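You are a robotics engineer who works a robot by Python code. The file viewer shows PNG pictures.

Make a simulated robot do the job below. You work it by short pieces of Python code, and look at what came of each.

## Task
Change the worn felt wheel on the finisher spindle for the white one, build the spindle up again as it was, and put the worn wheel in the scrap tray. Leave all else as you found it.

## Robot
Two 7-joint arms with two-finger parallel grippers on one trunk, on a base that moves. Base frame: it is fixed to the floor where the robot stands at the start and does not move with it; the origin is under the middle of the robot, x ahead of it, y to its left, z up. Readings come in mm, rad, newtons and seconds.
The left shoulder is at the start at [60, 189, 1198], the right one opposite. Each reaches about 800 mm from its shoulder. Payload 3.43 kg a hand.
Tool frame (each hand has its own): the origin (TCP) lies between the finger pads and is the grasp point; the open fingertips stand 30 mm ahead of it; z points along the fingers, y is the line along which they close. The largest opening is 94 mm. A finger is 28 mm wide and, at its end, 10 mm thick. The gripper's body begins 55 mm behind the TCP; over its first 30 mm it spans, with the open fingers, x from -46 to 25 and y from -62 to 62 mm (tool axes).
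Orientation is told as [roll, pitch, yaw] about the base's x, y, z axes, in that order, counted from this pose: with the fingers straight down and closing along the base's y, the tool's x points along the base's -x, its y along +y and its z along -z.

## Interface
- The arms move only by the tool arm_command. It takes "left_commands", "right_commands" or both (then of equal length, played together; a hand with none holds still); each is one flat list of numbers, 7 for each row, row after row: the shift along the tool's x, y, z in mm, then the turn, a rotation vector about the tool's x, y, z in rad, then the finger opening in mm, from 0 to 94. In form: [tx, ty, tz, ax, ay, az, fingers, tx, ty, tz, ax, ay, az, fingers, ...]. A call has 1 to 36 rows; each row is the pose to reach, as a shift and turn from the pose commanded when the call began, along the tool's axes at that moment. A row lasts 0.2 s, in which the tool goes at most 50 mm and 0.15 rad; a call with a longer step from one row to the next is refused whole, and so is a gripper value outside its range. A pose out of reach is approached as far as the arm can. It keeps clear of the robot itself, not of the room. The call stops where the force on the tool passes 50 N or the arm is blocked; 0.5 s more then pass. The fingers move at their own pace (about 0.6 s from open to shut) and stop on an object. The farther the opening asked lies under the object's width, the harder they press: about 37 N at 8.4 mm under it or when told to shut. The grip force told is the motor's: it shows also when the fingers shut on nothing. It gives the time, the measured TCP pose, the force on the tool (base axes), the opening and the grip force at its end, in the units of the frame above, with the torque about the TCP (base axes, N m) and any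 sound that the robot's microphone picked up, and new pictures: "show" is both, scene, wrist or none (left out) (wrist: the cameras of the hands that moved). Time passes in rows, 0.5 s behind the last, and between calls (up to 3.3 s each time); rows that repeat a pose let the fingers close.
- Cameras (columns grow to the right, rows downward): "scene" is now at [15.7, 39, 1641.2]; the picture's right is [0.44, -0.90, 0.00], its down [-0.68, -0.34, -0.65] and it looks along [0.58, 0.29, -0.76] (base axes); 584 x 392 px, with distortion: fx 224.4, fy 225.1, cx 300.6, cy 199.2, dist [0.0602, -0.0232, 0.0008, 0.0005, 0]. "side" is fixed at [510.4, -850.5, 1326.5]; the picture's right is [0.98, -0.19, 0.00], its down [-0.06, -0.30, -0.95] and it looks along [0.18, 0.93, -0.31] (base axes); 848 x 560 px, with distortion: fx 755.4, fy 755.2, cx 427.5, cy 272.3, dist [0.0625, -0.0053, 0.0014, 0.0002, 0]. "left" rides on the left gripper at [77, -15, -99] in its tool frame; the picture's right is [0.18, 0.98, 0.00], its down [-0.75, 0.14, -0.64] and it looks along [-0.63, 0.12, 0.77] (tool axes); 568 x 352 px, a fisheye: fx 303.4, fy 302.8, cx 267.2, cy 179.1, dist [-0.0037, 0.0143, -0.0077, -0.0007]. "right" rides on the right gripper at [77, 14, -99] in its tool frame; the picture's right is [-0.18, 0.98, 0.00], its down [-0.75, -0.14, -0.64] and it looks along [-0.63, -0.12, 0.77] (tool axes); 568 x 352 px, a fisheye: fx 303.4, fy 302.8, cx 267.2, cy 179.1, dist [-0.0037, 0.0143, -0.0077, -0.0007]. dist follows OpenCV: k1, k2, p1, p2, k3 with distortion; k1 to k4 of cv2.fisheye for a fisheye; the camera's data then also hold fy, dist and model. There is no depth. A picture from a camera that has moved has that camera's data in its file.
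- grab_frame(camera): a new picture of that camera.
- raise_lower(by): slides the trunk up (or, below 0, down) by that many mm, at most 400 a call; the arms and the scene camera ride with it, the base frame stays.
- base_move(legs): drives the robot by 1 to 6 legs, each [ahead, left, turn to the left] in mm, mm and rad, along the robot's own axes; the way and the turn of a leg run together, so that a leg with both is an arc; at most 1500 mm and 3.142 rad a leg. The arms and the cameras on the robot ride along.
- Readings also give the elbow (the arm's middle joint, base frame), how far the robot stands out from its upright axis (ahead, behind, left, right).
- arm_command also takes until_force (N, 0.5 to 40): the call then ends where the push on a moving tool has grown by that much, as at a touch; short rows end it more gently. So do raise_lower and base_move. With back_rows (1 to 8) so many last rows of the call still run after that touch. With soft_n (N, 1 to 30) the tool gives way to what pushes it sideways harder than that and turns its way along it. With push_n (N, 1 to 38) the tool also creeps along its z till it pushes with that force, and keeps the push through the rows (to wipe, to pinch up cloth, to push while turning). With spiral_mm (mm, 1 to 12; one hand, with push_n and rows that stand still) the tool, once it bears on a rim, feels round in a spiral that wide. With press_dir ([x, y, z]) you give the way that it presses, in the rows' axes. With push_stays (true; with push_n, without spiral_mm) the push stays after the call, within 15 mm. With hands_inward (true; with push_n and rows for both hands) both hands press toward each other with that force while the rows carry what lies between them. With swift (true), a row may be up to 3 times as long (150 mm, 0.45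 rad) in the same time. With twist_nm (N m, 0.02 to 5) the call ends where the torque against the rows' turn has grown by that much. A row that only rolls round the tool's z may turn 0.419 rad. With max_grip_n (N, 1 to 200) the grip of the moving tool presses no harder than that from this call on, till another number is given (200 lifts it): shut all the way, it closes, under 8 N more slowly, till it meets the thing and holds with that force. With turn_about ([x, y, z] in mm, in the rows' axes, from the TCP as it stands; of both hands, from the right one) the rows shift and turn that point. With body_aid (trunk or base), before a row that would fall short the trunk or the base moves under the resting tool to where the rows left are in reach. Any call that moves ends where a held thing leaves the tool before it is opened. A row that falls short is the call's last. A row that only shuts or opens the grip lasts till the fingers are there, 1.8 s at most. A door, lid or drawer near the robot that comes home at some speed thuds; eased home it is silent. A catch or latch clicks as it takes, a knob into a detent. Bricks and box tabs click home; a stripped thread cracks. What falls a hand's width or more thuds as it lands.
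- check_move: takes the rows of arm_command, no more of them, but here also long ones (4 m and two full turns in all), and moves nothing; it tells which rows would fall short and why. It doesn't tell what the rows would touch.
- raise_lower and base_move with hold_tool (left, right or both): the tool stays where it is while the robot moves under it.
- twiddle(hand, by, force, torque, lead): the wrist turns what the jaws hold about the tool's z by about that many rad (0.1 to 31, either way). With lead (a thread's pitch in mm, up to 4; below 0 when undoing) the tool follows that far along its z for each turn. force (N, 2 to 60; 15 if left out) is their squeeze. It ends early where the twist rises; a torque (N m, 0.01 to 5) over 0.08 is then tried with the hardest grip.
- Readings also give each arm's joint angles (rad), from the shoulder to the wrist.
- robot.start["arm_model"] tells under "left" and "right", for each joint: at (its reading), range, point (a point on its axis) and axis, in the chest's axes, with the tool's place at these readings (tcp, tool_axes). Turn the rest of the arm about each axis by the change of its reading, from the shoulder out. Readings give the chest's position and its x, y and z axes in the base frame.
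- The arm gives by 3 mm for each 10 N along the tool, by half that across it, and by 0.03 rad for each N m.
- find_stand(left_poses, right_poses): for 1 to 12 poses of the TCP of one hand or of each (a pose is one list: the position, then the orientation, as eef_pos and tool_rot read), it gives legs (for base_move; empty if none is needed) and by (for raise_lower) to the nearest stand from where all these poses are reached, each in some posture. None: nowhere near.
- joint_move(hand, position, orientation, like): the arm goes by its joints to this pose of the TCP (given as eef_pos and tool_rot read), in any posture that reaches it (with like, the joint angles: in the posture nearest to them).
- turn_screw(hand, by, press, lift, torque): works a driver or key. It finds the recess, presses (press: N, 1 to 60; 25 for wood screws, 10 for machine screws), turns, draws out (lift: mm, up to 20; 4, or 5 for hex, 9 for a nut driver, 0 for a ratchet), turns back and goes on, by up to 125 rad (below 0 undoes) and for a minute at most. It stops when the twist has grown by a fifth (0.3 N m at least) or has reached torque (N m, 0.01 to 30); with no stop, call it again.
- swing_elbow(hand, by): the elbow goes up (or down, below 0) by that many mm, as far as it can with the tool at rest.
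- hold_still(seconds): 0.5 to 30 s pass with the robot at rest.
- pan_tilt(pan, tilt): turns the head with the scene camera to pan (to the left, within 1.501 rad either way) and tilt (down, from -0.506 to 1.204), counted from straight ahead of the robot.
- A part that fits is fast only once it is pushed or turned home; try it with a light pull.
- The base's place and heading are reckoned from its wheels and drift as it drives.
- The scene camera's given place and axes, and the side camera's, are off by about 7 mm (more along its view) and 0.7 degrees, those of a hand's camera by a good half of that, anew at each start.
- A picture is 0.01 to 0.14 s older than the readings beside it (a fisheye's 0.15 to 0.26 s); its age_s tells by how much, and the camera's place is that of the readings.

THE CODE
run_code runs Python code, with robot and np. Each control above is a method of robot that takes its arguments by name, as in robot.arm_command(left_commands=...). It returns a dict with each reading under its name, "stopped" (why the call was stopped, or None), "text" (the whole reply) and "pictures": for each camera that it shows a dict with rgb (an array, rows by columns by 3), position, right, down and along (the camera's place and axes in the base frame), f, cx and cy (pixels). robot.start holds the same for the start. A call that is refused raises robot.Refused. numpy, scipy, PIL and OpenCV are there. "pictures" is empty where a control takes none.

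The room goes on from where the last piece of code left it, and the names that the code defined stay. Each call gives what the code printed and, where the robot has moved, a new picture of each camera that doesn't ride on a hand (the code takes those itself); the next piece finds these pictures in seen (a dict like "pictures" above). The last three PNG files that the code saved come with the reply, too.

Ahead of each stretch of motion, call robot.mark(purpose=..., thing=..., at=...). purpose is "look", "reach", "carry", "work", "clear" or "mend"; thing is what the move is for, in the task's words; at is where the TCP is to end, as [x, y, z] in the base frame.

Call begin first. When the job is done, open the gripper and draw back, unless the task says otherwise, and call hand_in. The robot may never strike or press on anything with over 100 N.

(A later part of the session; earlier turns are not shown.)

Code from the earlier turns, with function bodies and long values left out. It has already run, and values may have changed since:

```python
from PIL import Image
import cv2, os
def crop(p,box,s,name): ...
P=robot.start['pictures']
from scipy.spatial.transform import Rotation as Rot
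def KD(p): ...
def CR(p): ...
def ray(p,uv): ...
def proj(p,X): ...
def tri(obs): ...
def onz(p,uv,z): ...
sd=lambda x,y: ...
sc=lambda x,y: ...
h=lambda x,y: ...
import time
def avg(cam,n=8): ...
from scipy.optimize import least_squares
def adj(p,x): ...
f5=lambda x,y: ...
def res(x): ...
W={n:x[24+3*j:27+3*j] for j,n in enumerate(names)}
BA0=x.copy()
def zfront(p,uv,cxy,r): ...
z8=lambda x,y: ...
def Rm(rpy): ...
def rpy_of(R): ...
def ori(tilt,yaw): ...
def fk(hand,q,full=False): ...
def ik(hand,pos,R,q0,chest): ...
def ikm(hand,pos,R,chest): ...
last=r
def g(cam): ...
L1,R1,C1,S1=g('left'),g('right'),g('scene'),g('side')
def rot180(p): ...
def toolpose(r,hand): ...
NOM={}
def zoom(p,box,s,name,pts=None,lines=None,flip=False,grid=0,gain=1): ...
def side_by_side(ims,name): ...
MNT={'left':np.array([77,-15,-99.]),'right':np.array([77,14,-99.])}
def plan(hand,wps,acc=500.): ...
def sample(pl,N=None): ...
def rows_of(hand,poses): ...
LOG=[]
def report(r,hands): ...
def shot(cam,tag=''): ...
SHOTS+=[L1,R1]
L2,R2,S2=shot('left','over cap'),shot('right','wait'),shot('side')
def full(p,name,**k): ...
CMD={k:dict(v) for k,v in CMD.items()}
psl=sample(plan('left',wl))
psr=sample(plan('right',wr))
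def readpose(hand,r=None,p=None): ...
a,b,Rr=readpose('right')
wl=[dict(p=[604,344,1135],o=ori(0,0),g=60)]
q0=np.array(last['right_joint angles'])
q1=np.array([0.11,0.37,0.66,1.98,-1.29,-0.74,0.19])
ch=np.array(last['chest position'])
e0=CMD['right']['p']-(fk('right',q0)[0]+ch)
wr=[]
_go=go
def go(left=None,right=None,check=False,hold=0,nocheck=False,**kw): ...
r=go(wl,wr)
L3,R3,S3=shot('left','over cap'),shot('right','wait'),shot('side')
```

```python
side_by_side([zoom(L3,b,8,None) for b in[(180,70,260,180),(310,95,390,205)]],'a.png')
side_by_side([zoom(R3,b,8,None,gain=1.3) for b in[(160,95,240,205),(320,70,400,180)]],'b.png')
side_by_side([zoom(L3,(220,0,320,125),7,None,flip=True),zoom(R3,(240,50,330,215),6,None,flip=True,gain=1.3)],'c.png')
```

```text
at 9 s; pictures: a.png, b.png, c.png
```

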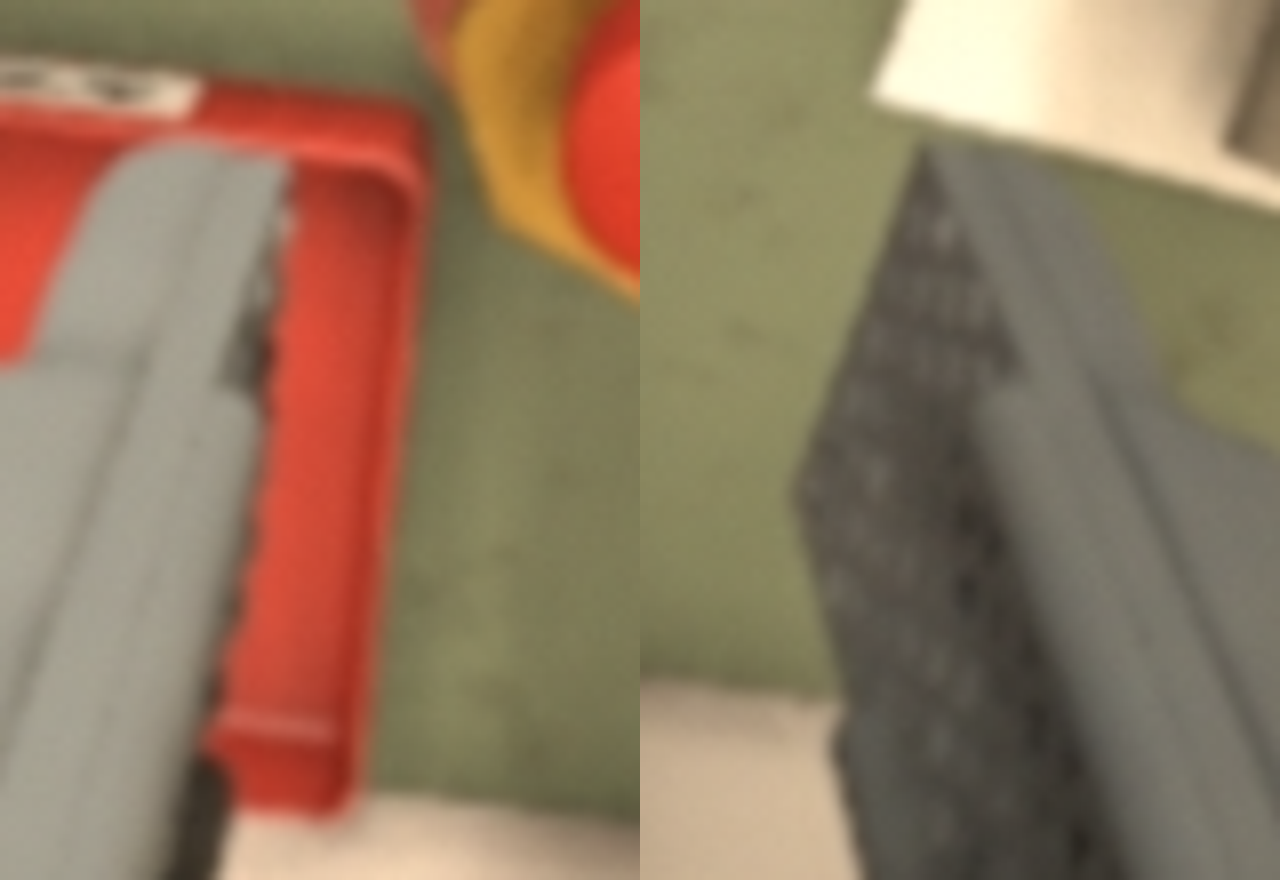

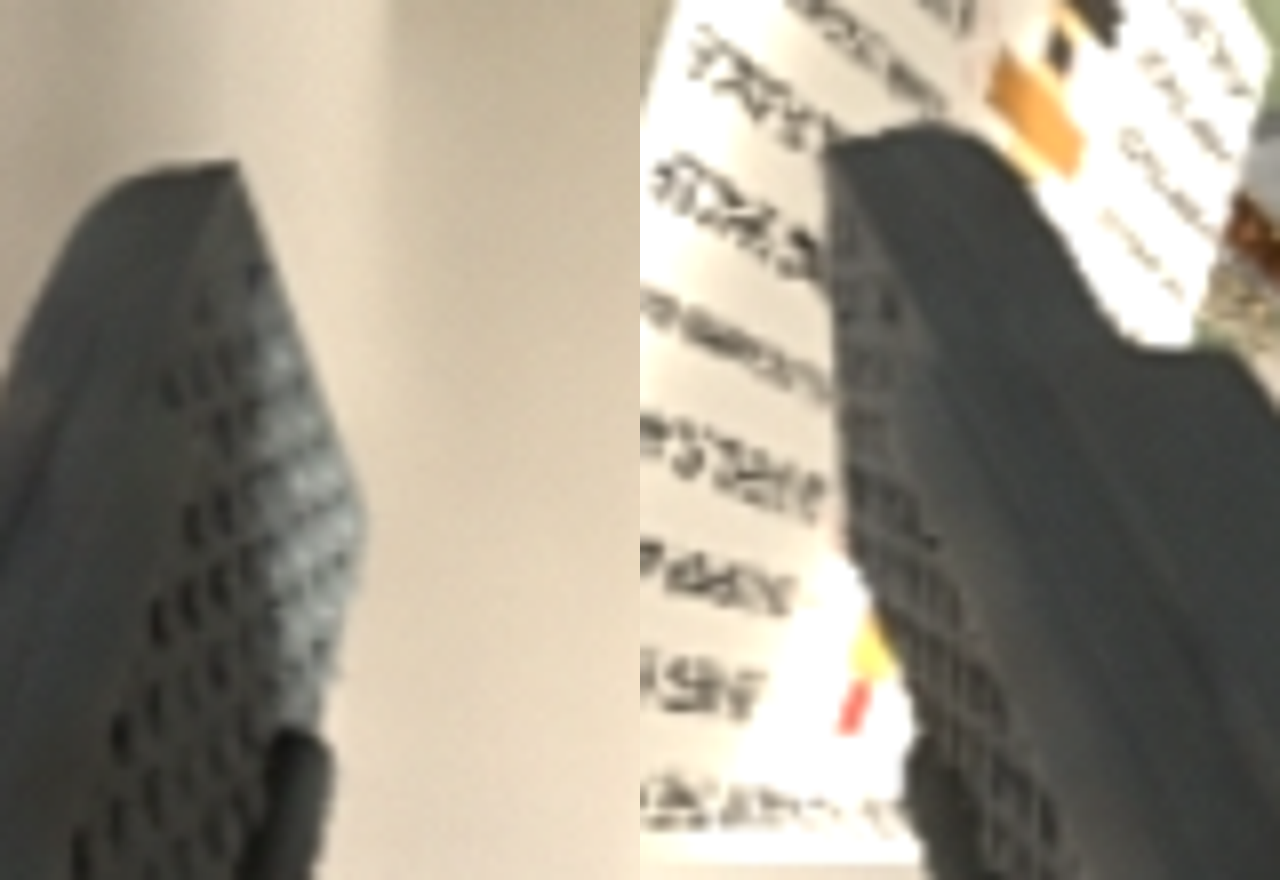

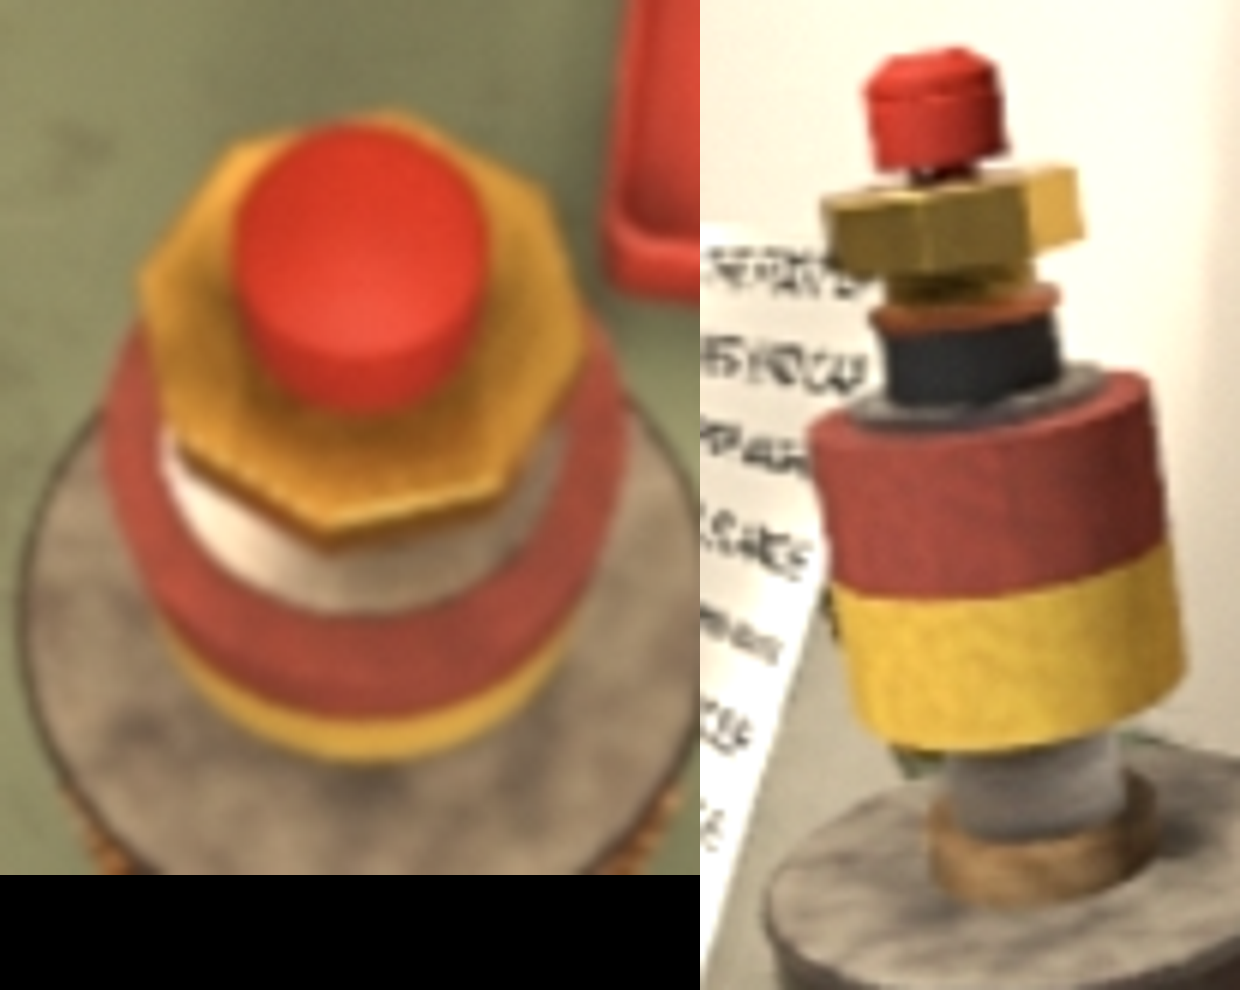

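```python
from scipy.sparse import lil_matrix
NOMR={}
for hd in('left','right'):
    Ms=[CR(p)@Rm(p['r'][hd+'_tool_rot']) for p in SHOTS if p['cam']==hd]+[CR(P[hd])@Rm(robot.start[hd+'_tool_rot'])]
    NOMR[hd]=Rot.from_matrix(Ms).mean().as_matrix()
HE={'left':np.zeros(6),'right':np.zeros(6)}; SX=BA0[:6].copy()
def camat(p,tp,tR,he=None):
    hd=p['cam']; he=HE[hd] if he is None else he
    Rc=NOMR[hd]@Rot.from_rotvec(he[3:]).as_matrix()@tR.T
    q=dict(p); q['position']=tp+tR@(MNT[hd]+he[:3]); q['right'],q['down'],q['along']=Rc; return q
def tp_of(p):
    hd=p['cam']; c=p['cmd'][hd]; return c['p'],c['R']
def cal(p):
    if p.get('cam','side')=='side': return adj(p,SX)
    tp,tR=tp_of(p); d=p.get('d',np.zeros(6)); return camat(p,tp+d[:3],Rot.from_rotvec(d[3:]).as_matrix()@tR)
def orth(q,O,ex,ey,w,hh,res=1.,gray=True):
    u,v=np.meshgrid(np.arange(w),np.arange(hh)); X=O+res*(u.reshape(-1,1)*ex+v.reshape(-1,1)*ey)
    uv=proj(q,X).reshape(hh,w,2).astype(np.float32)
    im=q['rgb'] if not gray else cv2.cvtColor(q['rgb'],cv2.COLOR_RGB2GRAY)
    return cv2.remap(im,uv[...,0],uv[...,1],cv2.INTER_CUBIC)
ey_s=(W['sg']-W['sb']); ey_s[1]=0; ey_s/=np.linalg.norm(ey_s)
PL={'sign':(W['sb']+np.array([0,360,0])+310*ey_s,np.array([0,-1.,0]),-ey_s,380,320),'table':(np.array([920,1150,757.]),np.array([0,-1.,0]),np.array([-1.,0,0]),1130,530)}
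views=[L1,L2,L3,R1,R2,R3]
ims=[Image.fromarray(orth(cal(v),*PL['sign'])) for v in views]
o=Image.new('L',(1140,640))
for i,im in enumerate(ims): o.paste(im,(380*(i%3),320*(i//3)))
o.save('a.png')
o=Image.new('RGB',(1130,1590))
for i,v in enumerate([L3,R1,S3]): o.paste(Image.fromarray(orth(cal(v),*PL['table'],gray=False)),(0,530*i))
o.save('b.png')
```

```text
at 9 s; pictures: a.png, b.png
```

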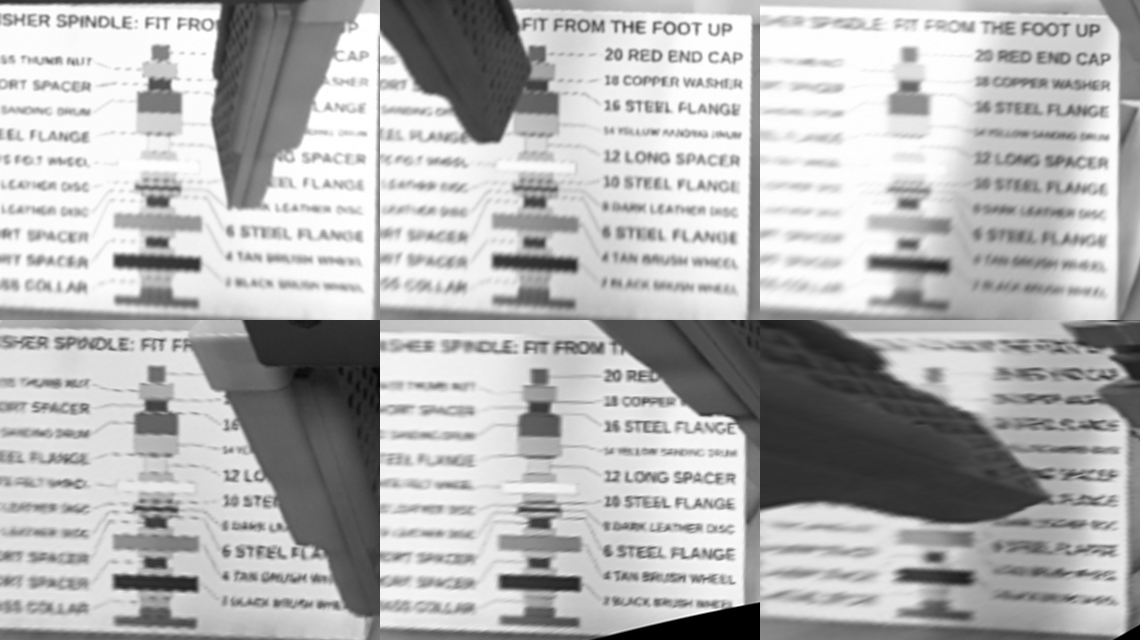

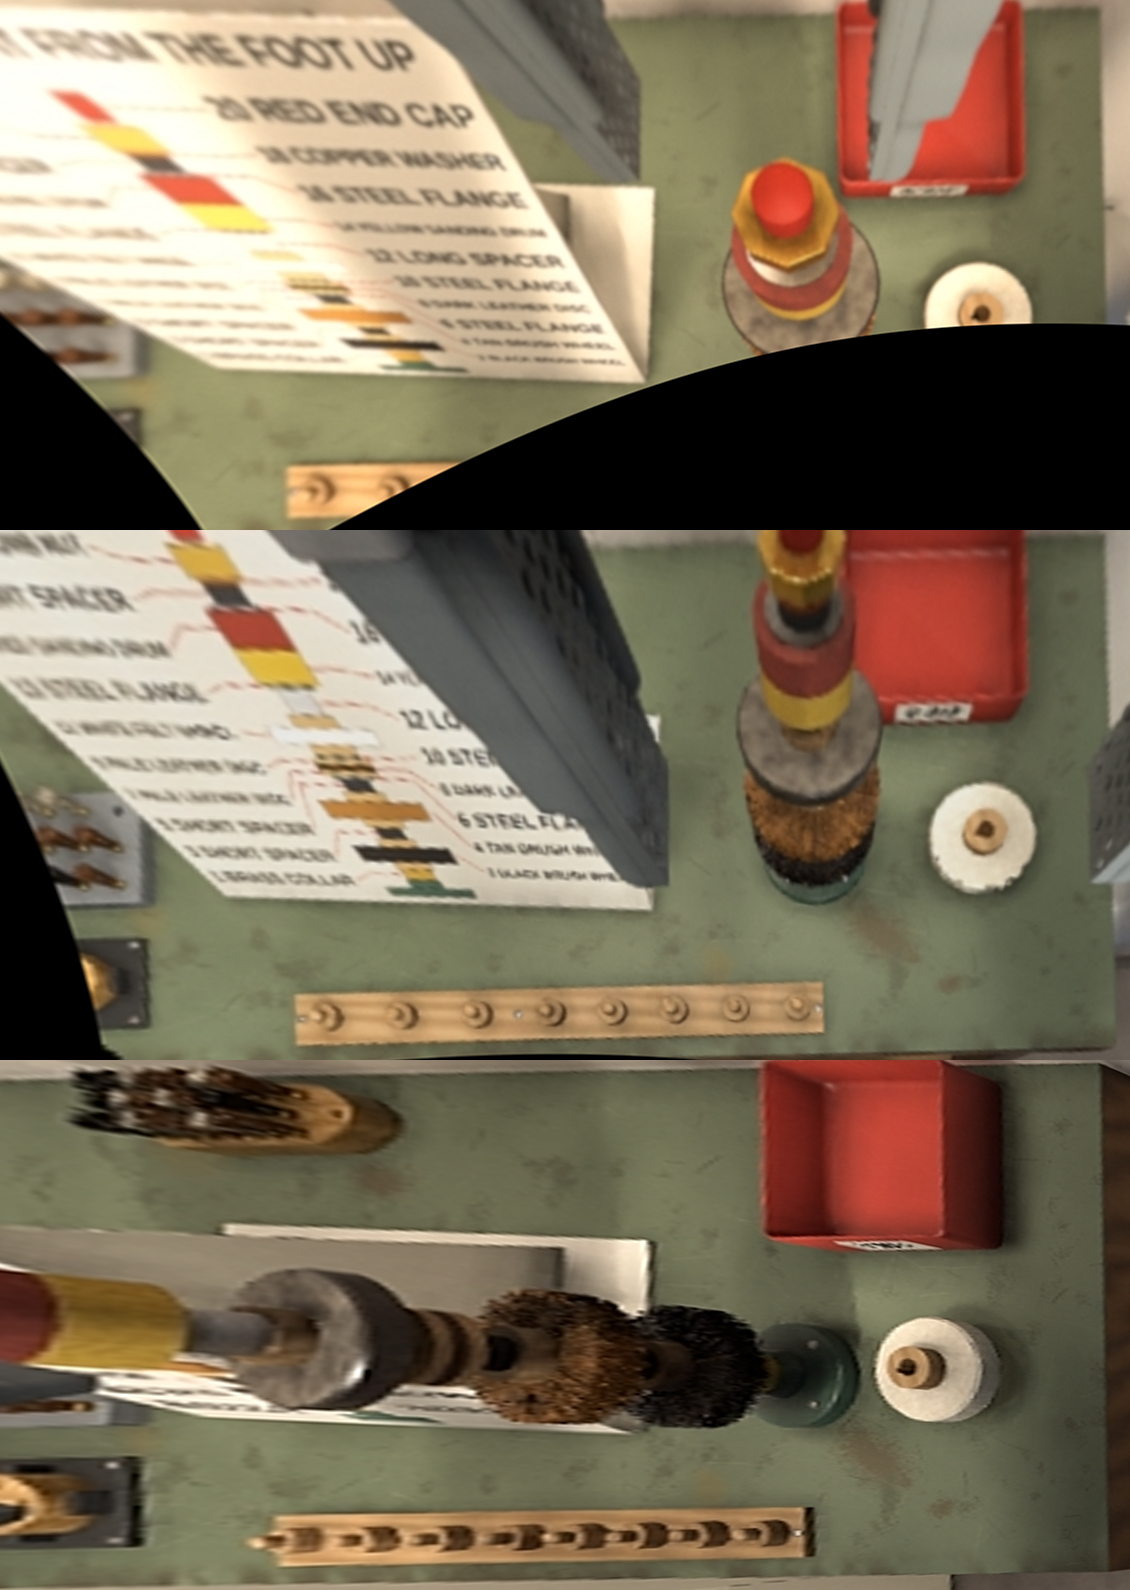

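```python
def hp(a,s1=1.2,s2=10): a=a.astype(np.float32); return cv2.GaussianBlur(a,(0,0),s1)-cv2.GaussianBlur(a,(0,0),s2)
def match_plane(pl,refs,views,hw=16,sr=14,thr=.8,n=70,md=18,s1=1.5):
    O,ex,ey,w,hh=pl; qs={id(v):cal(v) for v in views}; os_={id(v):hp(orth(qs[id(v)],*pl),s1) for v in views}; tr=[]
    for ref,mask in refs:
        A=os_[id(ref)]; cs=cv2.goodFeaturesToTrack(A,n,.002,md,mask=mask,blockSize=11)
        for c in cs[:,0].astype(int):
            x,y=c
            if min(x,y,w-1-x,hh-1-y)<hw+sr: continue
            T=A[y-hw:y+hw+1,x-hw:x+hw+1]; ob=[]
            for v in views:
                B=os_[id(v)][y-hw-sr:y+hw+sr+1,x-hw-sr:x+hw+sr+1]; M=cv2.matchTemplate(B,T,cv2.TM_CCOEFF_NORMED)
                j,i=np.unravel_index(M.argmax(),M.shape)
                if M[j,i]<thr or min(i,j,2*sr-i,2*sr-j)<1: continue
                Hs=np.array([[M[j,i+1]+M[j,i-1]-2*M[j,i],(M[j+1,i+1]+M[j-1,i-1]-M[j+1,i-1]-M[j-1,i+1])/4],[0,M[j+1,i]+M[j-1,i]-2*M[j,i]]]);Hs[1,0]=Hs[0,1]
                if np.linalg.eigvalsh(Hs).max()>-.004: continue
                dd=-np.linalg.solve(Hs,[(M[j,i+1]-M[j,i-1])/2,(M[j+1,i]-M[j-1,i])/2])
                if np.abs(dd).max()>1.2: continue
                uv=proj(qs[id(v)],O+(x+i-sr+dd[0])*ex+(y+j-sr+dd[1])*ey)[0]
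                Hh,Ww=v['rgb'].shape[:2]
                if 6<uv[0]<Ww-6 and 6<uv[1]<Hh-6: ob.append((v,uv))
            if len(ob)>=3: tr.append((O+x*ex+y*ey,ob))
    return tr
def rect(w,hh,*rs):
    m=np.zeros((hh,w),np.uint8)
    for x0,y0,x1,y1 in rs: m[y0:y1,x0:x1]=255
    return m
tr_s=match_plane(PL['sign'],[(L2,rect(380,320,(170,20,350,300),(20,165,170,300))),(R2,rect(380,320,(20,20,200,160)))],views,n=35)
tr_t=match_plane(PL['table'],[(R1,rect(1130,530,(200,400,1090,440),(880,200,1090,240),(850,390,1090,500),(680,200,715,400))),(L3,rect(1130,530,(670,40,820,150),(1045,40,1085,300)))],views+[S3],hw=18,thr=.7,n=25,md=22,s1=2)
print(len(tr_s),len(tr_t),[sum(any(v is u for u,_ in t[1]) for t in tr_s+tr_t) for v in views+[S3]])
FING=[('left',93.8,1,-1,(180.0,84.0)),('left',93.8,-1,-1,(177.4,134.5)),('left',93.8,1,1,(377.0,119.3)),('left',93.8,-1,1,(358.3,161.4)),
('left',59.7,1,-1,(216.6,89.5)),('left',59.7,1,1,(344.75,112.4)),('left',59.7,-1,1,(328.5,156.4)),
('right',94.1,1,-1,(166.5,119.3)),('right',94.1,-1,-1,(184.9,160.8)),('right',94.1,1,1,(366.9,84.8)),('right',94.1,-1,1,(367.8,135.1)),
('right',70.3,1,-1,(189.25,114.5)),('right',70.3,-1,-1,(205.5,158.25)),('right',70.3,1,1,(342.5,87.75)),('right',70.3,-1,1,(345.5,138.9))]
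FG=np.array([14,0,30.])
def BA(tracks,views,verbose=True):
    global SX,FG
    nv=len(views); vi={id(v):i for i,v in enumerate(views)}; nt=len(tracks); o=21+6*nv
    byv={}
    for j,(X,ob) in enumerate(tracks):
        for v,uv in ob: byv.setdefault(id(v),(v,[],[])); byv[id(v)][1].append(j); byv[id(v)][2].append(uv)
    x0=np.r_[HE['left'],HE['right'],SX,FG,np.concatenate([v.get('d',np.zeros(6)) for v in views]),np.concatenate([t[0] for t in tracks])]
    def f(x):
        he={'left':x[:6],'right':x[6:12]}; r=[x[:12]/np.tile([3,3,3,.006,.006,.006],2),(x[12:18]-BA0[:6])/[6,6,6,.008,.008,.008],(x[18:21]-[14,0,30])/[1,2,.5]]
        for i,v in enumerate(views): r.append(x[21+6*i:27+6*i]/v.get('sg',np.array([.8,.8,.8,.003,.003,.003])))
        for hd,w,sx,sy,uv in FING:
            q=camat(L1 if hd=='left' else R1,np.zeros(3),np.eye(3),he[hd]); r.append((proj(q,[sx*x[18],sy*(w/2+x[19]),x[20]])[0]-uv)/.6)
        Xs=x[o:].reshape(-1,3)
        for v,js,uvs in byv.values():
            if v['cam']=='side': q=adj(v,x[12:18])
            else:
                d=x[21+6*vi[id(v)]:27+6*vi[id(v)]]; tp,tR=tp_of(v); q=camat(v,tp+d[:3],Rot.from_rotvec(d[3:]).as_matrix()@tR,he[v['cam']])
            e=(proj(q,Xs[js])-np.array(uvs))/.5; n=np.linalg.norm(e,axis=1,keepdims=True)
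            r.append((e*np.sqrt(4*np.log1p(n**2/4))/np.maximum(n,1e-9)).ravel())
        return np.concatenate(r)
    xs=np.r_[np.tile([1,1,1,.002,.002,.002],3),1,1,1,np.tile([1,1,1,.002,.002,.002],nv),np.ones(3*nt)]
    s=least_squares(f,x0,x_scale=xs,max_nfev=25); x=s.x
    HE['left'],HE['right'],SX,FG=x[:6],x[6:12],x[12:18],x[18:21]
    for i,v in enumerate(views): v['d']=x[21+6*i:27+6*i]
    sd_=np.sqrt(np.diag(np.linalg.pinv(s.jac.T@s.jac)))
    if verbose:
        k=np.array([1,1,1,1e3,1e3,1e3]); print('rms',np.sqrt(np.mean(s.fun**2)))
        print('L',x[:6]*k,sd_[:6]*k);print('R',x[6:12]*k,sd_[6:12]*k);print('S',SX*k);print('FG',FG,sd_[18:21])
        for v in views: print(v['cam'],v['tag'],v['d']*k)
        print('fing',s.fun[21+6*nv:21+6*nv+2*len(FING)])
    return x[o:].reshape(-1,3)
for v in(L1,L2,R1,R2): v['sg']=np.array([1.2,1.2,1.2,.003,.003,.003])
Xs=BA(tr_s+tr_t,views); print('table z',np.sort(Xs[len(tr_s):,2]))
```

```text
49 20 [39, 41, 65, 49, 53, 24, 18]
rms 0.44261929646098336
L [-5.63 -3.37  1.29  1.65  5.73  0.62] [0.7  0.45 1.01 2.45 3.26 2.02]
R [-5.36 -2.47  2.29  5.45  4.31  1.31] [0.7  0.41 0.98 2.31 2.97 1.85]
S [ 8.95  5.92  3.61  1.05 -2.19 -3.07]
FG [13.63  1.09 29.81] [0.13 0.31 0.49]
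left stand [-0.14  0.71 -1.05 -0.48 -0.43  0.98]
left over cap [-0.96  1.29 -0.01  0.14 -1.18 -0.01]
left over cap [-0.17 -0.38 -0.33  1.22  1.   -1.61]
right stand [ 1.64  1.21 -1.23  1.79  0.39 -2.22]
right wait [ 0.12 -1.13  1.27  3.16  0.95 -2.14]
right wait [-0.19 -0.65  0.8   0.88 -0.99  2.45]
fing [-0.5   1.22  0.95 -0.81 -0.8  -0.31 -0.49  0.68 -1.08 -0.34  1.04 -0.52
  0.6   0.63  0.69 -0.68  0.05  2.75  0.44  0.57 -0.38 -1.2  -0.09 -0.93
  0.33  1.05 -0.32  0.48 -0.81 -2.44]
table z [758.67 761.65 761.76 761.94 762.15 762.22 762.26 762.38 762.49 762.52
 762.56 762.72 763.07 763.08 763.19 763.28 763.39 765.14 772.09 775.67]
at 9 s; pictures: none, as the robot has not moved
```

```python
def unz(box,s,flip=True):
    return (lambda x,y:(box[2]-x/s-.5,box[3]-y/s-.5)) if flip else (lambda x,y:(box[0]+x/s-.5,box[1]+y/s-.5))
uL=unz((220,0,320,125),7); uR=unz((240,50,330,215),6)
qL,qR,qS=cal(L3),cal(R3),cal(S3)
oc=[(392,108),(543,190),(587,343),(497,487),(325,528),(172,438),(140,283),(232,150)]
print(tri([(qL,uL(325,528)),(qR,uR(920-700,198))]),tri([(qL,uL(497,487)),(qR,uR(920-700,198))]),tri([(qL,uL(587,343)),(qR,uR(1028-700,178))]))
for z in(1045,1048,1051):
    Q=np.array([onz(qL,uL(*c),z) for c in oc]); c=Q.mean(0); print(z,c,np.linalg.norm(Q-c,axis=1),np.degrees(np.arctan2(*(Q-c)[:,[1,0]].T))%45)
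def circ(c,r,z,a0=0,a1=360,n=72):
    a=np.radians(np.linspace(a0,a1,n)); return np.c_[c[0]+r*np.cos(a),c[1]+r*np.sin(a),np.full(n,z)]
def plane_of(q,uv1,uv2):
    o,d1=ray(q,uv1);_,d2=ray(q,uv2); return o,d1,d2
# bearings to the axis from silhouettes
for nm,q,a,b in[('R red',qR,uR(815-700,500),uR(1160-700,470)),('R cap',qR,uR(869-700,125),uR(1003-700,110)),('L cap',qL,uL(234,240),uL(488,255))]:
    o,d1=ray(q,a);_,d2=ray(q,b); a1,a2=np.arctan2(d1[1],d1[0]),np.arctan2(d2[1],d2[0]); am=(a1+a2)/2
    print(nm,o,'y at x=607:',o[1]+(607-o[0])*np.tan(am),'x at y=347',o[0]+(347-o[1])/np.tan(am),'r',np.hypot(607-o[0],347-o[1])*np.sin(abs(a1-a2)/2))
```

```text
(array([ 588.22,  335.81, 1047.43]), [6.3, 6.3]) (array([ 588.55,  324.64, 1049.3 ]), [0.0, 0.0]) (array([ 603.64,  318.64, 1049.73]), [0.3, 0.3])
1045 [ 604.65  339.83 1045.  ] [22.03 21.62 21.22 21.22 21.41 21.32 21.   21.25] [2.7  1.57 1.56 0.72 2.04 2.06 2.75 1.79]
1048 [ 603.5  339.6 1048. ] [21.68 21.27 20.88 20.88 21.07 20.98 20.67 20.91] [2.7  1.57 1.56 0.72 2.04 2.06 2.75 1.79]
1051 [ 602.34  339.37 1051.  ] [21.33 20.93 20.54 20.54 20.73 20.64 20.33 20.57] [2.7  1.57 1.56 0.72 2.04 2.06 2.75 1.79]
R red [ 449.53   98.84 1068.37] y at x=607: 346.49850707597557 x at y=347 607.3188726265373 r 28.543874757388096
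R cap [ 449.53   98.84 1068.37] y at x=607: 346.22773016903596 x at y=347 607.4915827050661 r 10.877379763034657
L cap [ 532.52  325.24 1232.43] y at x=607: 340.10680685785167 x at y=347 641.5343049583095 r 11.488442299512794
at 9 s; pictures: none, as the robot has not moved
```

```python
AX=np.array([602.9,339.6])
for n,xx,yy,r in[('cap top',930,50,6),('cap edge',935,98,10.7),('cap bot',940,170,10.7),('nut top',920,198,21),('nut bot',927,275,21),('washer top',968,315,15),('washer bot',969,332,15),('sp bot',975,404,14),('fl top',977,421,22),('fl bot',978,433,22),('red top',979,445,28),('red bot',1005,592,28),('yel bot',1022,745,28),('long bot',1038,838,14),('hub top',1040,853,20),('hub bot',1047,898,20)]:
    print(n,round(zfront(qR,uR(xx-700,yy),AX,r),1))
mod=[(10.7,1054),(10.7,1066),(21,1049.5),(15,1033),(15,1030.5),(14,1019),(22,1019),(28,1016),(28,991),(28,966),(14,943),(20,943),(20,935),(50,935),(50,923)]
ln=lambda q:[proj(q,circ(AX,r,z)) for r,z in mod]
side_by_side([zoom(L3,(220,0,320,125),6,None,flip=True,lines=ln(qL)),zoom(R3,(215,30,330,215),6,None,flip=True,gain=1.3,lines=ln(qR))],'a.png')
```

```text
cap top 1070.6
cap edge 1063.3
cap bot 1052.4
nut top 1049.4
nut bot 1038.0
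washer top 1030.5
washer bot 1027.9
sp bot 1016.7
fl top 1015.6
fl bot 1013.8
red top 1013.3
red bot 990.7
yel bot 966.3
long bot 944.1
hub top 944.1
hub bot 935.9
at 9 s; pictures: a.png
```

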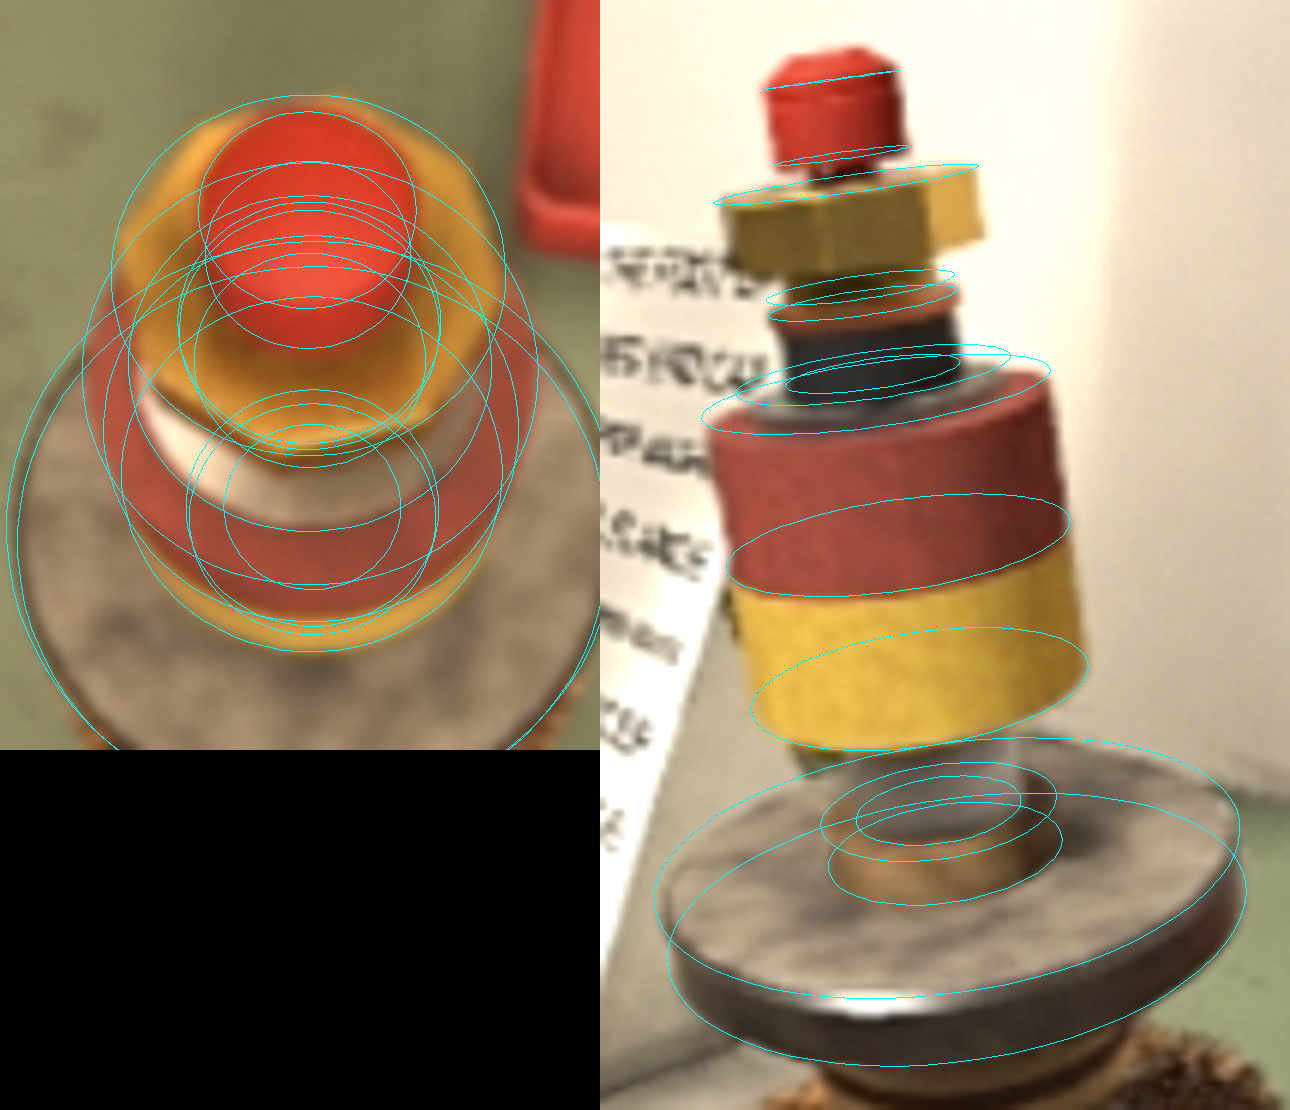

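```python
def grip(hand,w,n=2,**kw):
    global last
    r=robot.arm_command(**{hand+'_commands':[0,0,0,0,0,0,float(w)]*n},**kw); last=r; CMD[hand]=dict(CMD[hand],g=float(w)); LOG.append((r,{k:dict(v) for k,v in CMD.items()})); report(r,[hand]); return r
def report(r,hands):
    for hd in hands:
        t,R=toolpose(r,hd); c=CMD[hd]
        print(hd,'t=%.1f'%r['clock'],'cmd',c['p'],'read-cmd',t-c['p'],'rot',(1000*Rot.from_matrix(R@c['R'].T).as_rotvec()).round(0),'F',np.array(r[hd+'_contact_force']),'T',np.array(r[hd+'_wrist_torque']),'w',r[hd+'_gripper_width'],'gf',r[hd+'_gripper_force'])
    ex=[l for l in r['text'].split('\n') if not any(l.startswith(k) for k in('left_','right_','clock','trunk travel','robot x','stands out','chest','head pan','left joints allow','right joints allow'))]
    if r['stopped'] or ex: print('  STOP:',r['stopped'],'|',' / '.join(ex))
robot.mark(purpose='reach',thing='red end cap',at=[602.9,339.6,1084.5])
go([dict(p=[*AX,1110],g=42,b=10),dict(p=[*AX,1084.5],g=34,v=80)])
L4=shot('left','cap open')
grip('left',0)
L5,R5=shot('left','cap grip'),shot('right','cap grip')
side_by_side([zoom(L4,(200,60,340,200),4,None,flip=True),zoom(L5,(200,60,340,200),4,None,flip=True),zoom(R5,(250,130,330,230),6,None,flip=True,gain=1.3)],'a.png')
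```

```text
left t=10.4 cmd [ 602.9  339.6 1084.5] read-cmd [ 0.3 -1.2 -2.4] rot [-3.  3.  0.] F [0.4 0.  0.5] T [-0.03 -0.01  0.01] w 33.9 gf 0.0
left t=11.2 cmd [ 602.9  339.6 1084.5] read-cmd [ 0.1 -1.  -2. ] rot [-3.  2. -1.] F [ 0.2  1.2 -0.1] T [ 0.01  0.   -0.03] w 21.0 gf 36.7
at 11 s; pictures: scene, side, a.png
```

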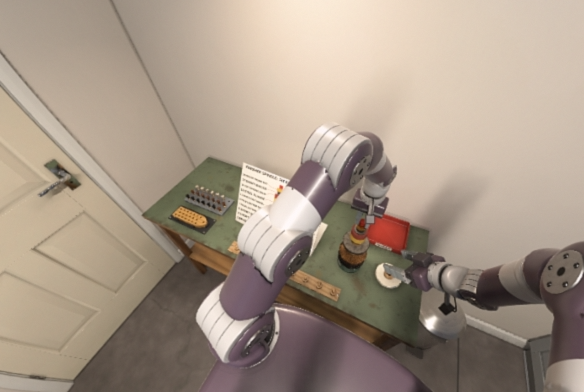

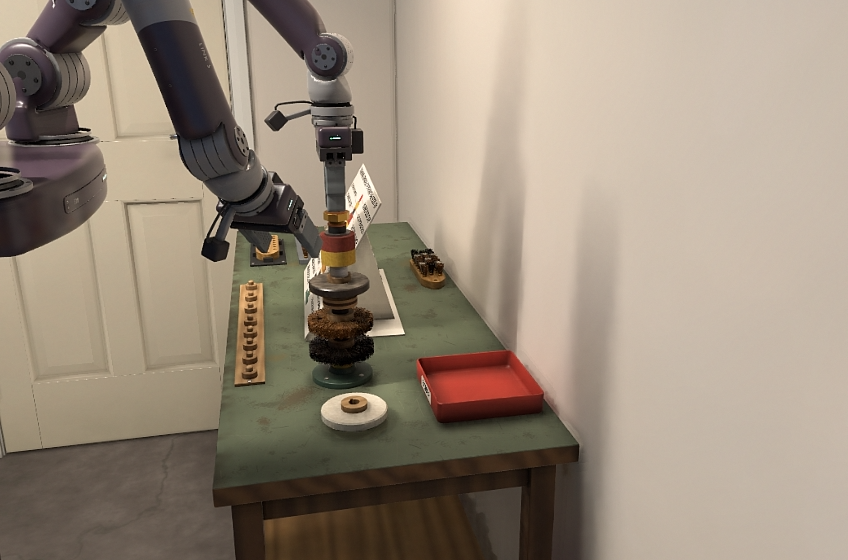

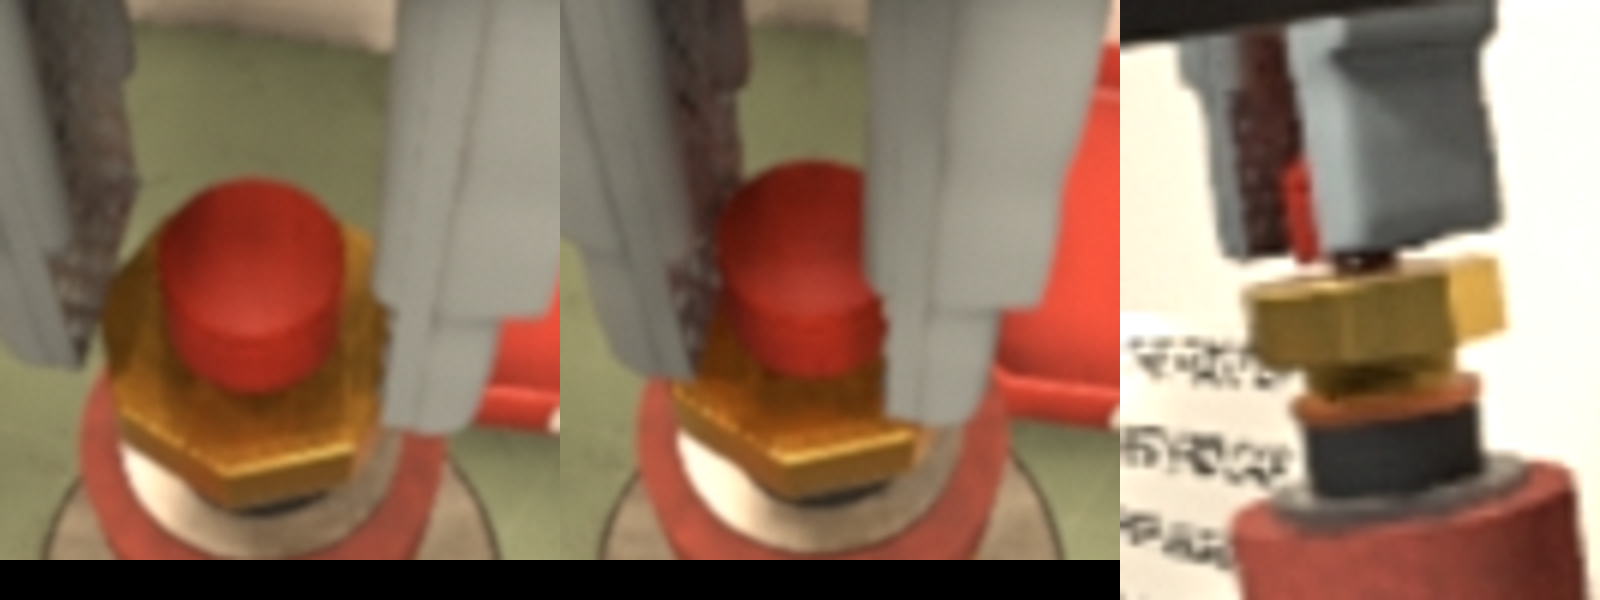

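```python
L5b,R5b=shot('left','cap grip'),shot('right','cap grip')
def shift(a,b,box):
    A=cv2.cvtColor(a['rgb'],cv2.COLOR_RGB2GRAY).astype(np.float32);B=cv2.cvtColor(b['rgb'],cv2.COLOR_RGB2GRAY).astype(np.float32)
    A=cv2.GaussianBlur(A,(0,0),1);B=cv2.GaussianBlur(B,(0,0),1)
    x0,y0,x1,y1=box; M=np.array([[1,0,x0],[0,1,y0]],np.float32)
    cc,M=cv2.findTransformECC(A[y0:y1,x0:x1],B,M,cv2.MOTION_TRANSLATION); return M[:,2]-[x0,y0],round(cc,3)
print('R3->R5b',shift(R3,R5b,(235,60,325,150)),shift(R3,R5b,(40,5,160,70)),'R5->R5b',shift(R5,R5b,(235,60,325,150)),'L5->L5b',shift(L5,L5b,(225,10,320,75)))
print(L5['age_s'],L5b['age_s'],L4['age_s'],L3['age_s'],R3['age_s'],L5['position'],L5b['position'],R3['position'],R5b['position'])
side_by_side([zoom(L5b,(220,60,330,200),7,None,flip=True),zoom(R5b,(250,130,330,230),8,None,flip=True,gain=1.3)],'a.png')
```

```text
R3->R5b (array([-0.28, -0.36]), 0.996) (array([-0.73, -0.16]), 0.994) R5->R5b (array([-0.02, -0.02]), 1.0) L5->L5b (array([ 0.06, -0.02]), 0.999)
0.243 0.243 0.242 0.225 0.239 [ 525.6  325.6 1182.4] [ 525.6  325.6 1182.4] [ 442.5   95.2 1066.1] [ 442.5   95.  1066. ]
at 11 s; pictures: a.png
```

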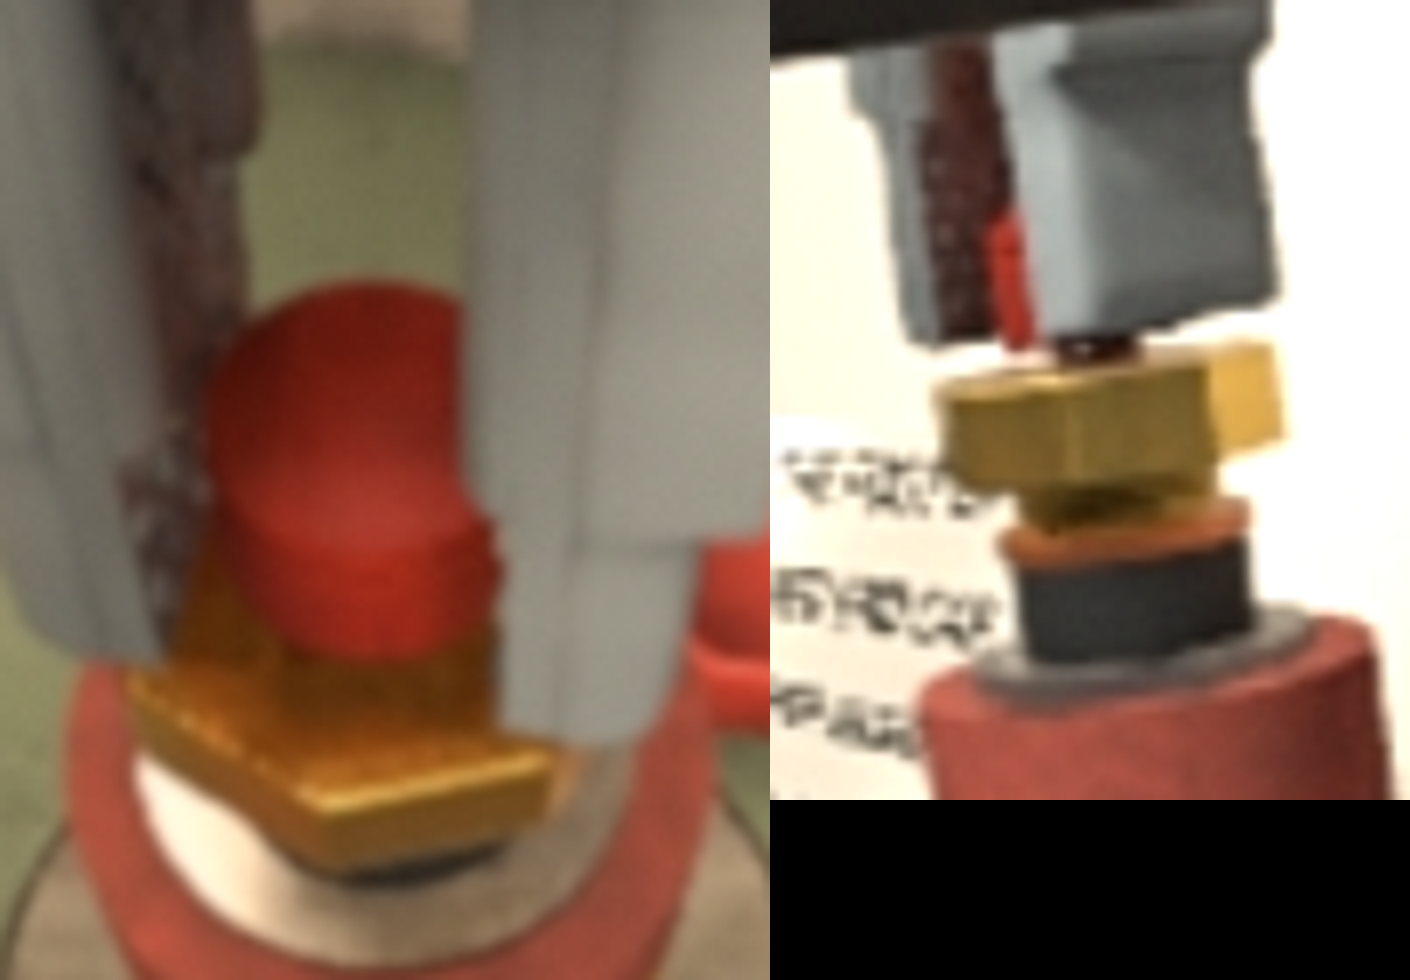

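```python
robot.mark(purpose='work',thing='red end cap',at=[602.9,339.6,1112])
r=go([dict(p=[*AX,1112],v=25)],until_force=20)
time.sleep(1.0)
L6,R6=shot('left','cap up'),shot('right','cap up')
side_by_side([zoom(L6,(210,20,330,180),6,None,flip=True),zoom(R6,(250,130,330,230),8,None,flip=True,gain=1.3)],'a.png')
```

```text
left t=12.9 cmd [ 602.9  339.6 1112. ] read-cmd [-1.1  0.7  0.8] rot [-3.  3.  0.] F [ 0.4  1.1 -0.5] T [ 0.    0.01 -0.04] w 21.0 gf 36.5
  STOP: None | heard: pop
at 13 s; pictures: scene, side, a.png
```

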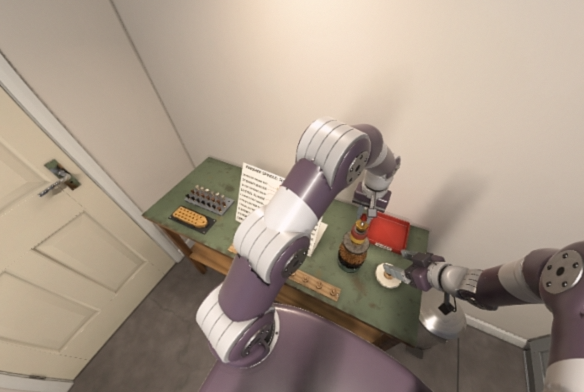

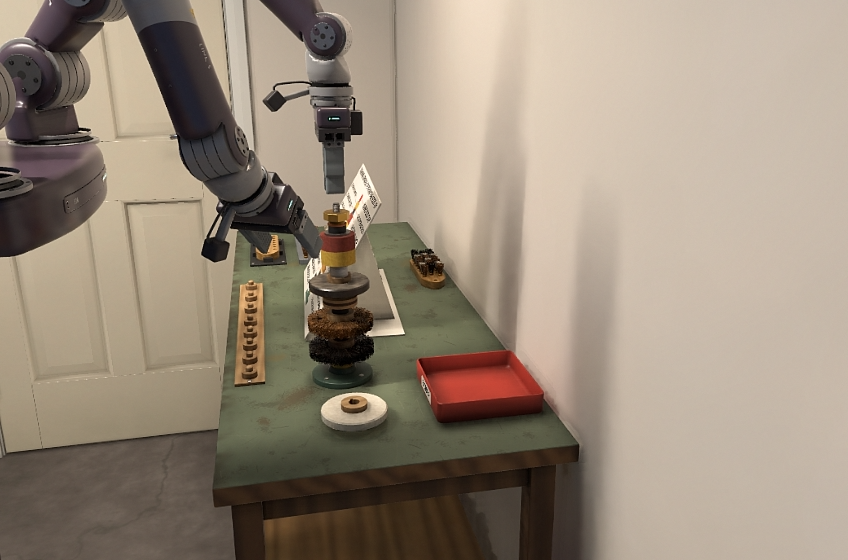

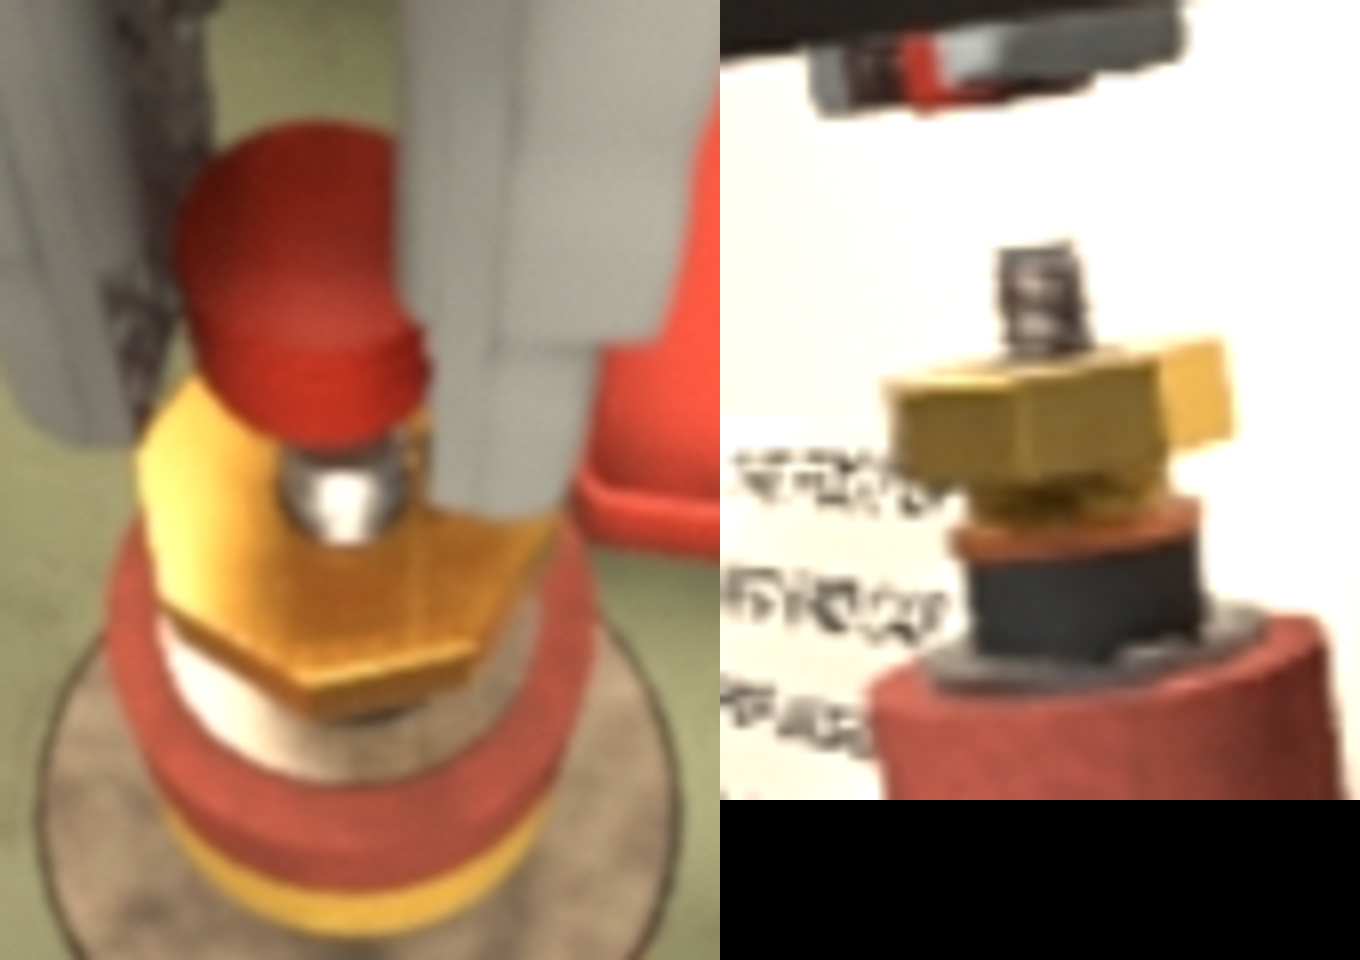

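```python
def stopsync(hand,start,axis=2):
    """after a stop by force on a vertical way: keep x,y, take z from the readings"""
    a,b,_=readpose(hand); c=CMD[hand]; p=c['p'].copy(); p[2]=(a[2]+b[2])/2+ZB[hand]; CMD[hand]=dict(c,p=p); print('  synced',p,a,b)
ZB={'left':1.0,'right':-0.8}
CAPXY=np.array([500,440.])
robot.mark(purpose='carry',thing='red end cap',at=[500,440,795])
go([dict(p=[*CAPXY,1112],b=70,v=230),dict(p=[*CAPXY,804],v=230)])
r=go([dict(p=[*CAPXY,790],v=12)],until_force=2.5)
print(r['text'])
if r['stopped']: stopsync('left',None)
```

```text
left t=16.0 cmd [500. 440. 804.] read-cmd [-2.4  1.8  0.4] rot [0. 4. 0.] F [ 0.1  0.1 -0.2] T [ 0.01 -0.01  0.05] w 21.0 gf 37.0
left t=18.0 cmd [500. 440. 790.] read-cmd [-1.8  1.7  1.4] rot [-3.  4. -3.] F [-0.5  0.1 -0.1] T [ 0.   -0.04 -0.02] w 21.0 gf 37.2
  STOP: stopped in row 6 (left hand): the force on the tool changed by as much as was asked; the commanded pose now lies on the row's line, as far along as the tool got | stopped in row 6 (left hand): the force on the tool changed by as much as was asked; the commanded pose now lies on the row's line, as far along as the tool got
clock: 18.0
left_eef_pos: [498.2, 441.7, 791.4]
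left_tool_rot: [-0.003, 0.004, -0.003]
left_contact_force: [-0.5, 0.1, -0.1]
left_wrist_torque: [0.0, -0.04, -0.02]
left_gripper_width: 21.0
left_gripper_force: 37.2
left_joint angles: [-0.117, 1.096, 0.658, 1.367, 0.15, 0.023, -0.033]
left_elbow: [460.4, 444.0, 1265.6]
right_eef_pos: [517.9, 196.2, 1050.3]
right_tool_rot: [-0.009, -0.786, 1.053]
right_contact_force: [-0.9, -0.4, 0.2]
right_wrist_torque: [0.01, -0.02, 0.0]
right_gripper_width: 70.3
right_gripper_force: 0.1
right_joint angles: [0.117, 0.058, 1.112, 1.691, -1.452, -0.714, 0.387]
right_elbow: [336.3, 84.9, 1445.5]
left joints allow a turn about the tool's z of: [5.934, -5.76]
trunk travel left (down, up): [-830.0, 160.0]
robot x, y, heading: [108.1, 294.1, 0.001]
stands out: [465.0, 249.0, 261.0, 278.0]
chest position: [110.2, 291.4, 1257.3]
chest axes: [[1.0, -0.0004, -0.0017], [0.0004, 1.0, 0.0002], [0.0017, -0.0002, 1.0]]
head pan, tilt: [0.461, 0.862]
stopped in row 6 (left hand): the force on the tool changed by as much as was asked; the commanded pose now lies on the row's line, as far along as the tool got
  synced [500.   440.   791.95] [498.2 441.7 791.4] [498.   442.54 790.5 ]
at 18 s; pictures: scene, side
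```

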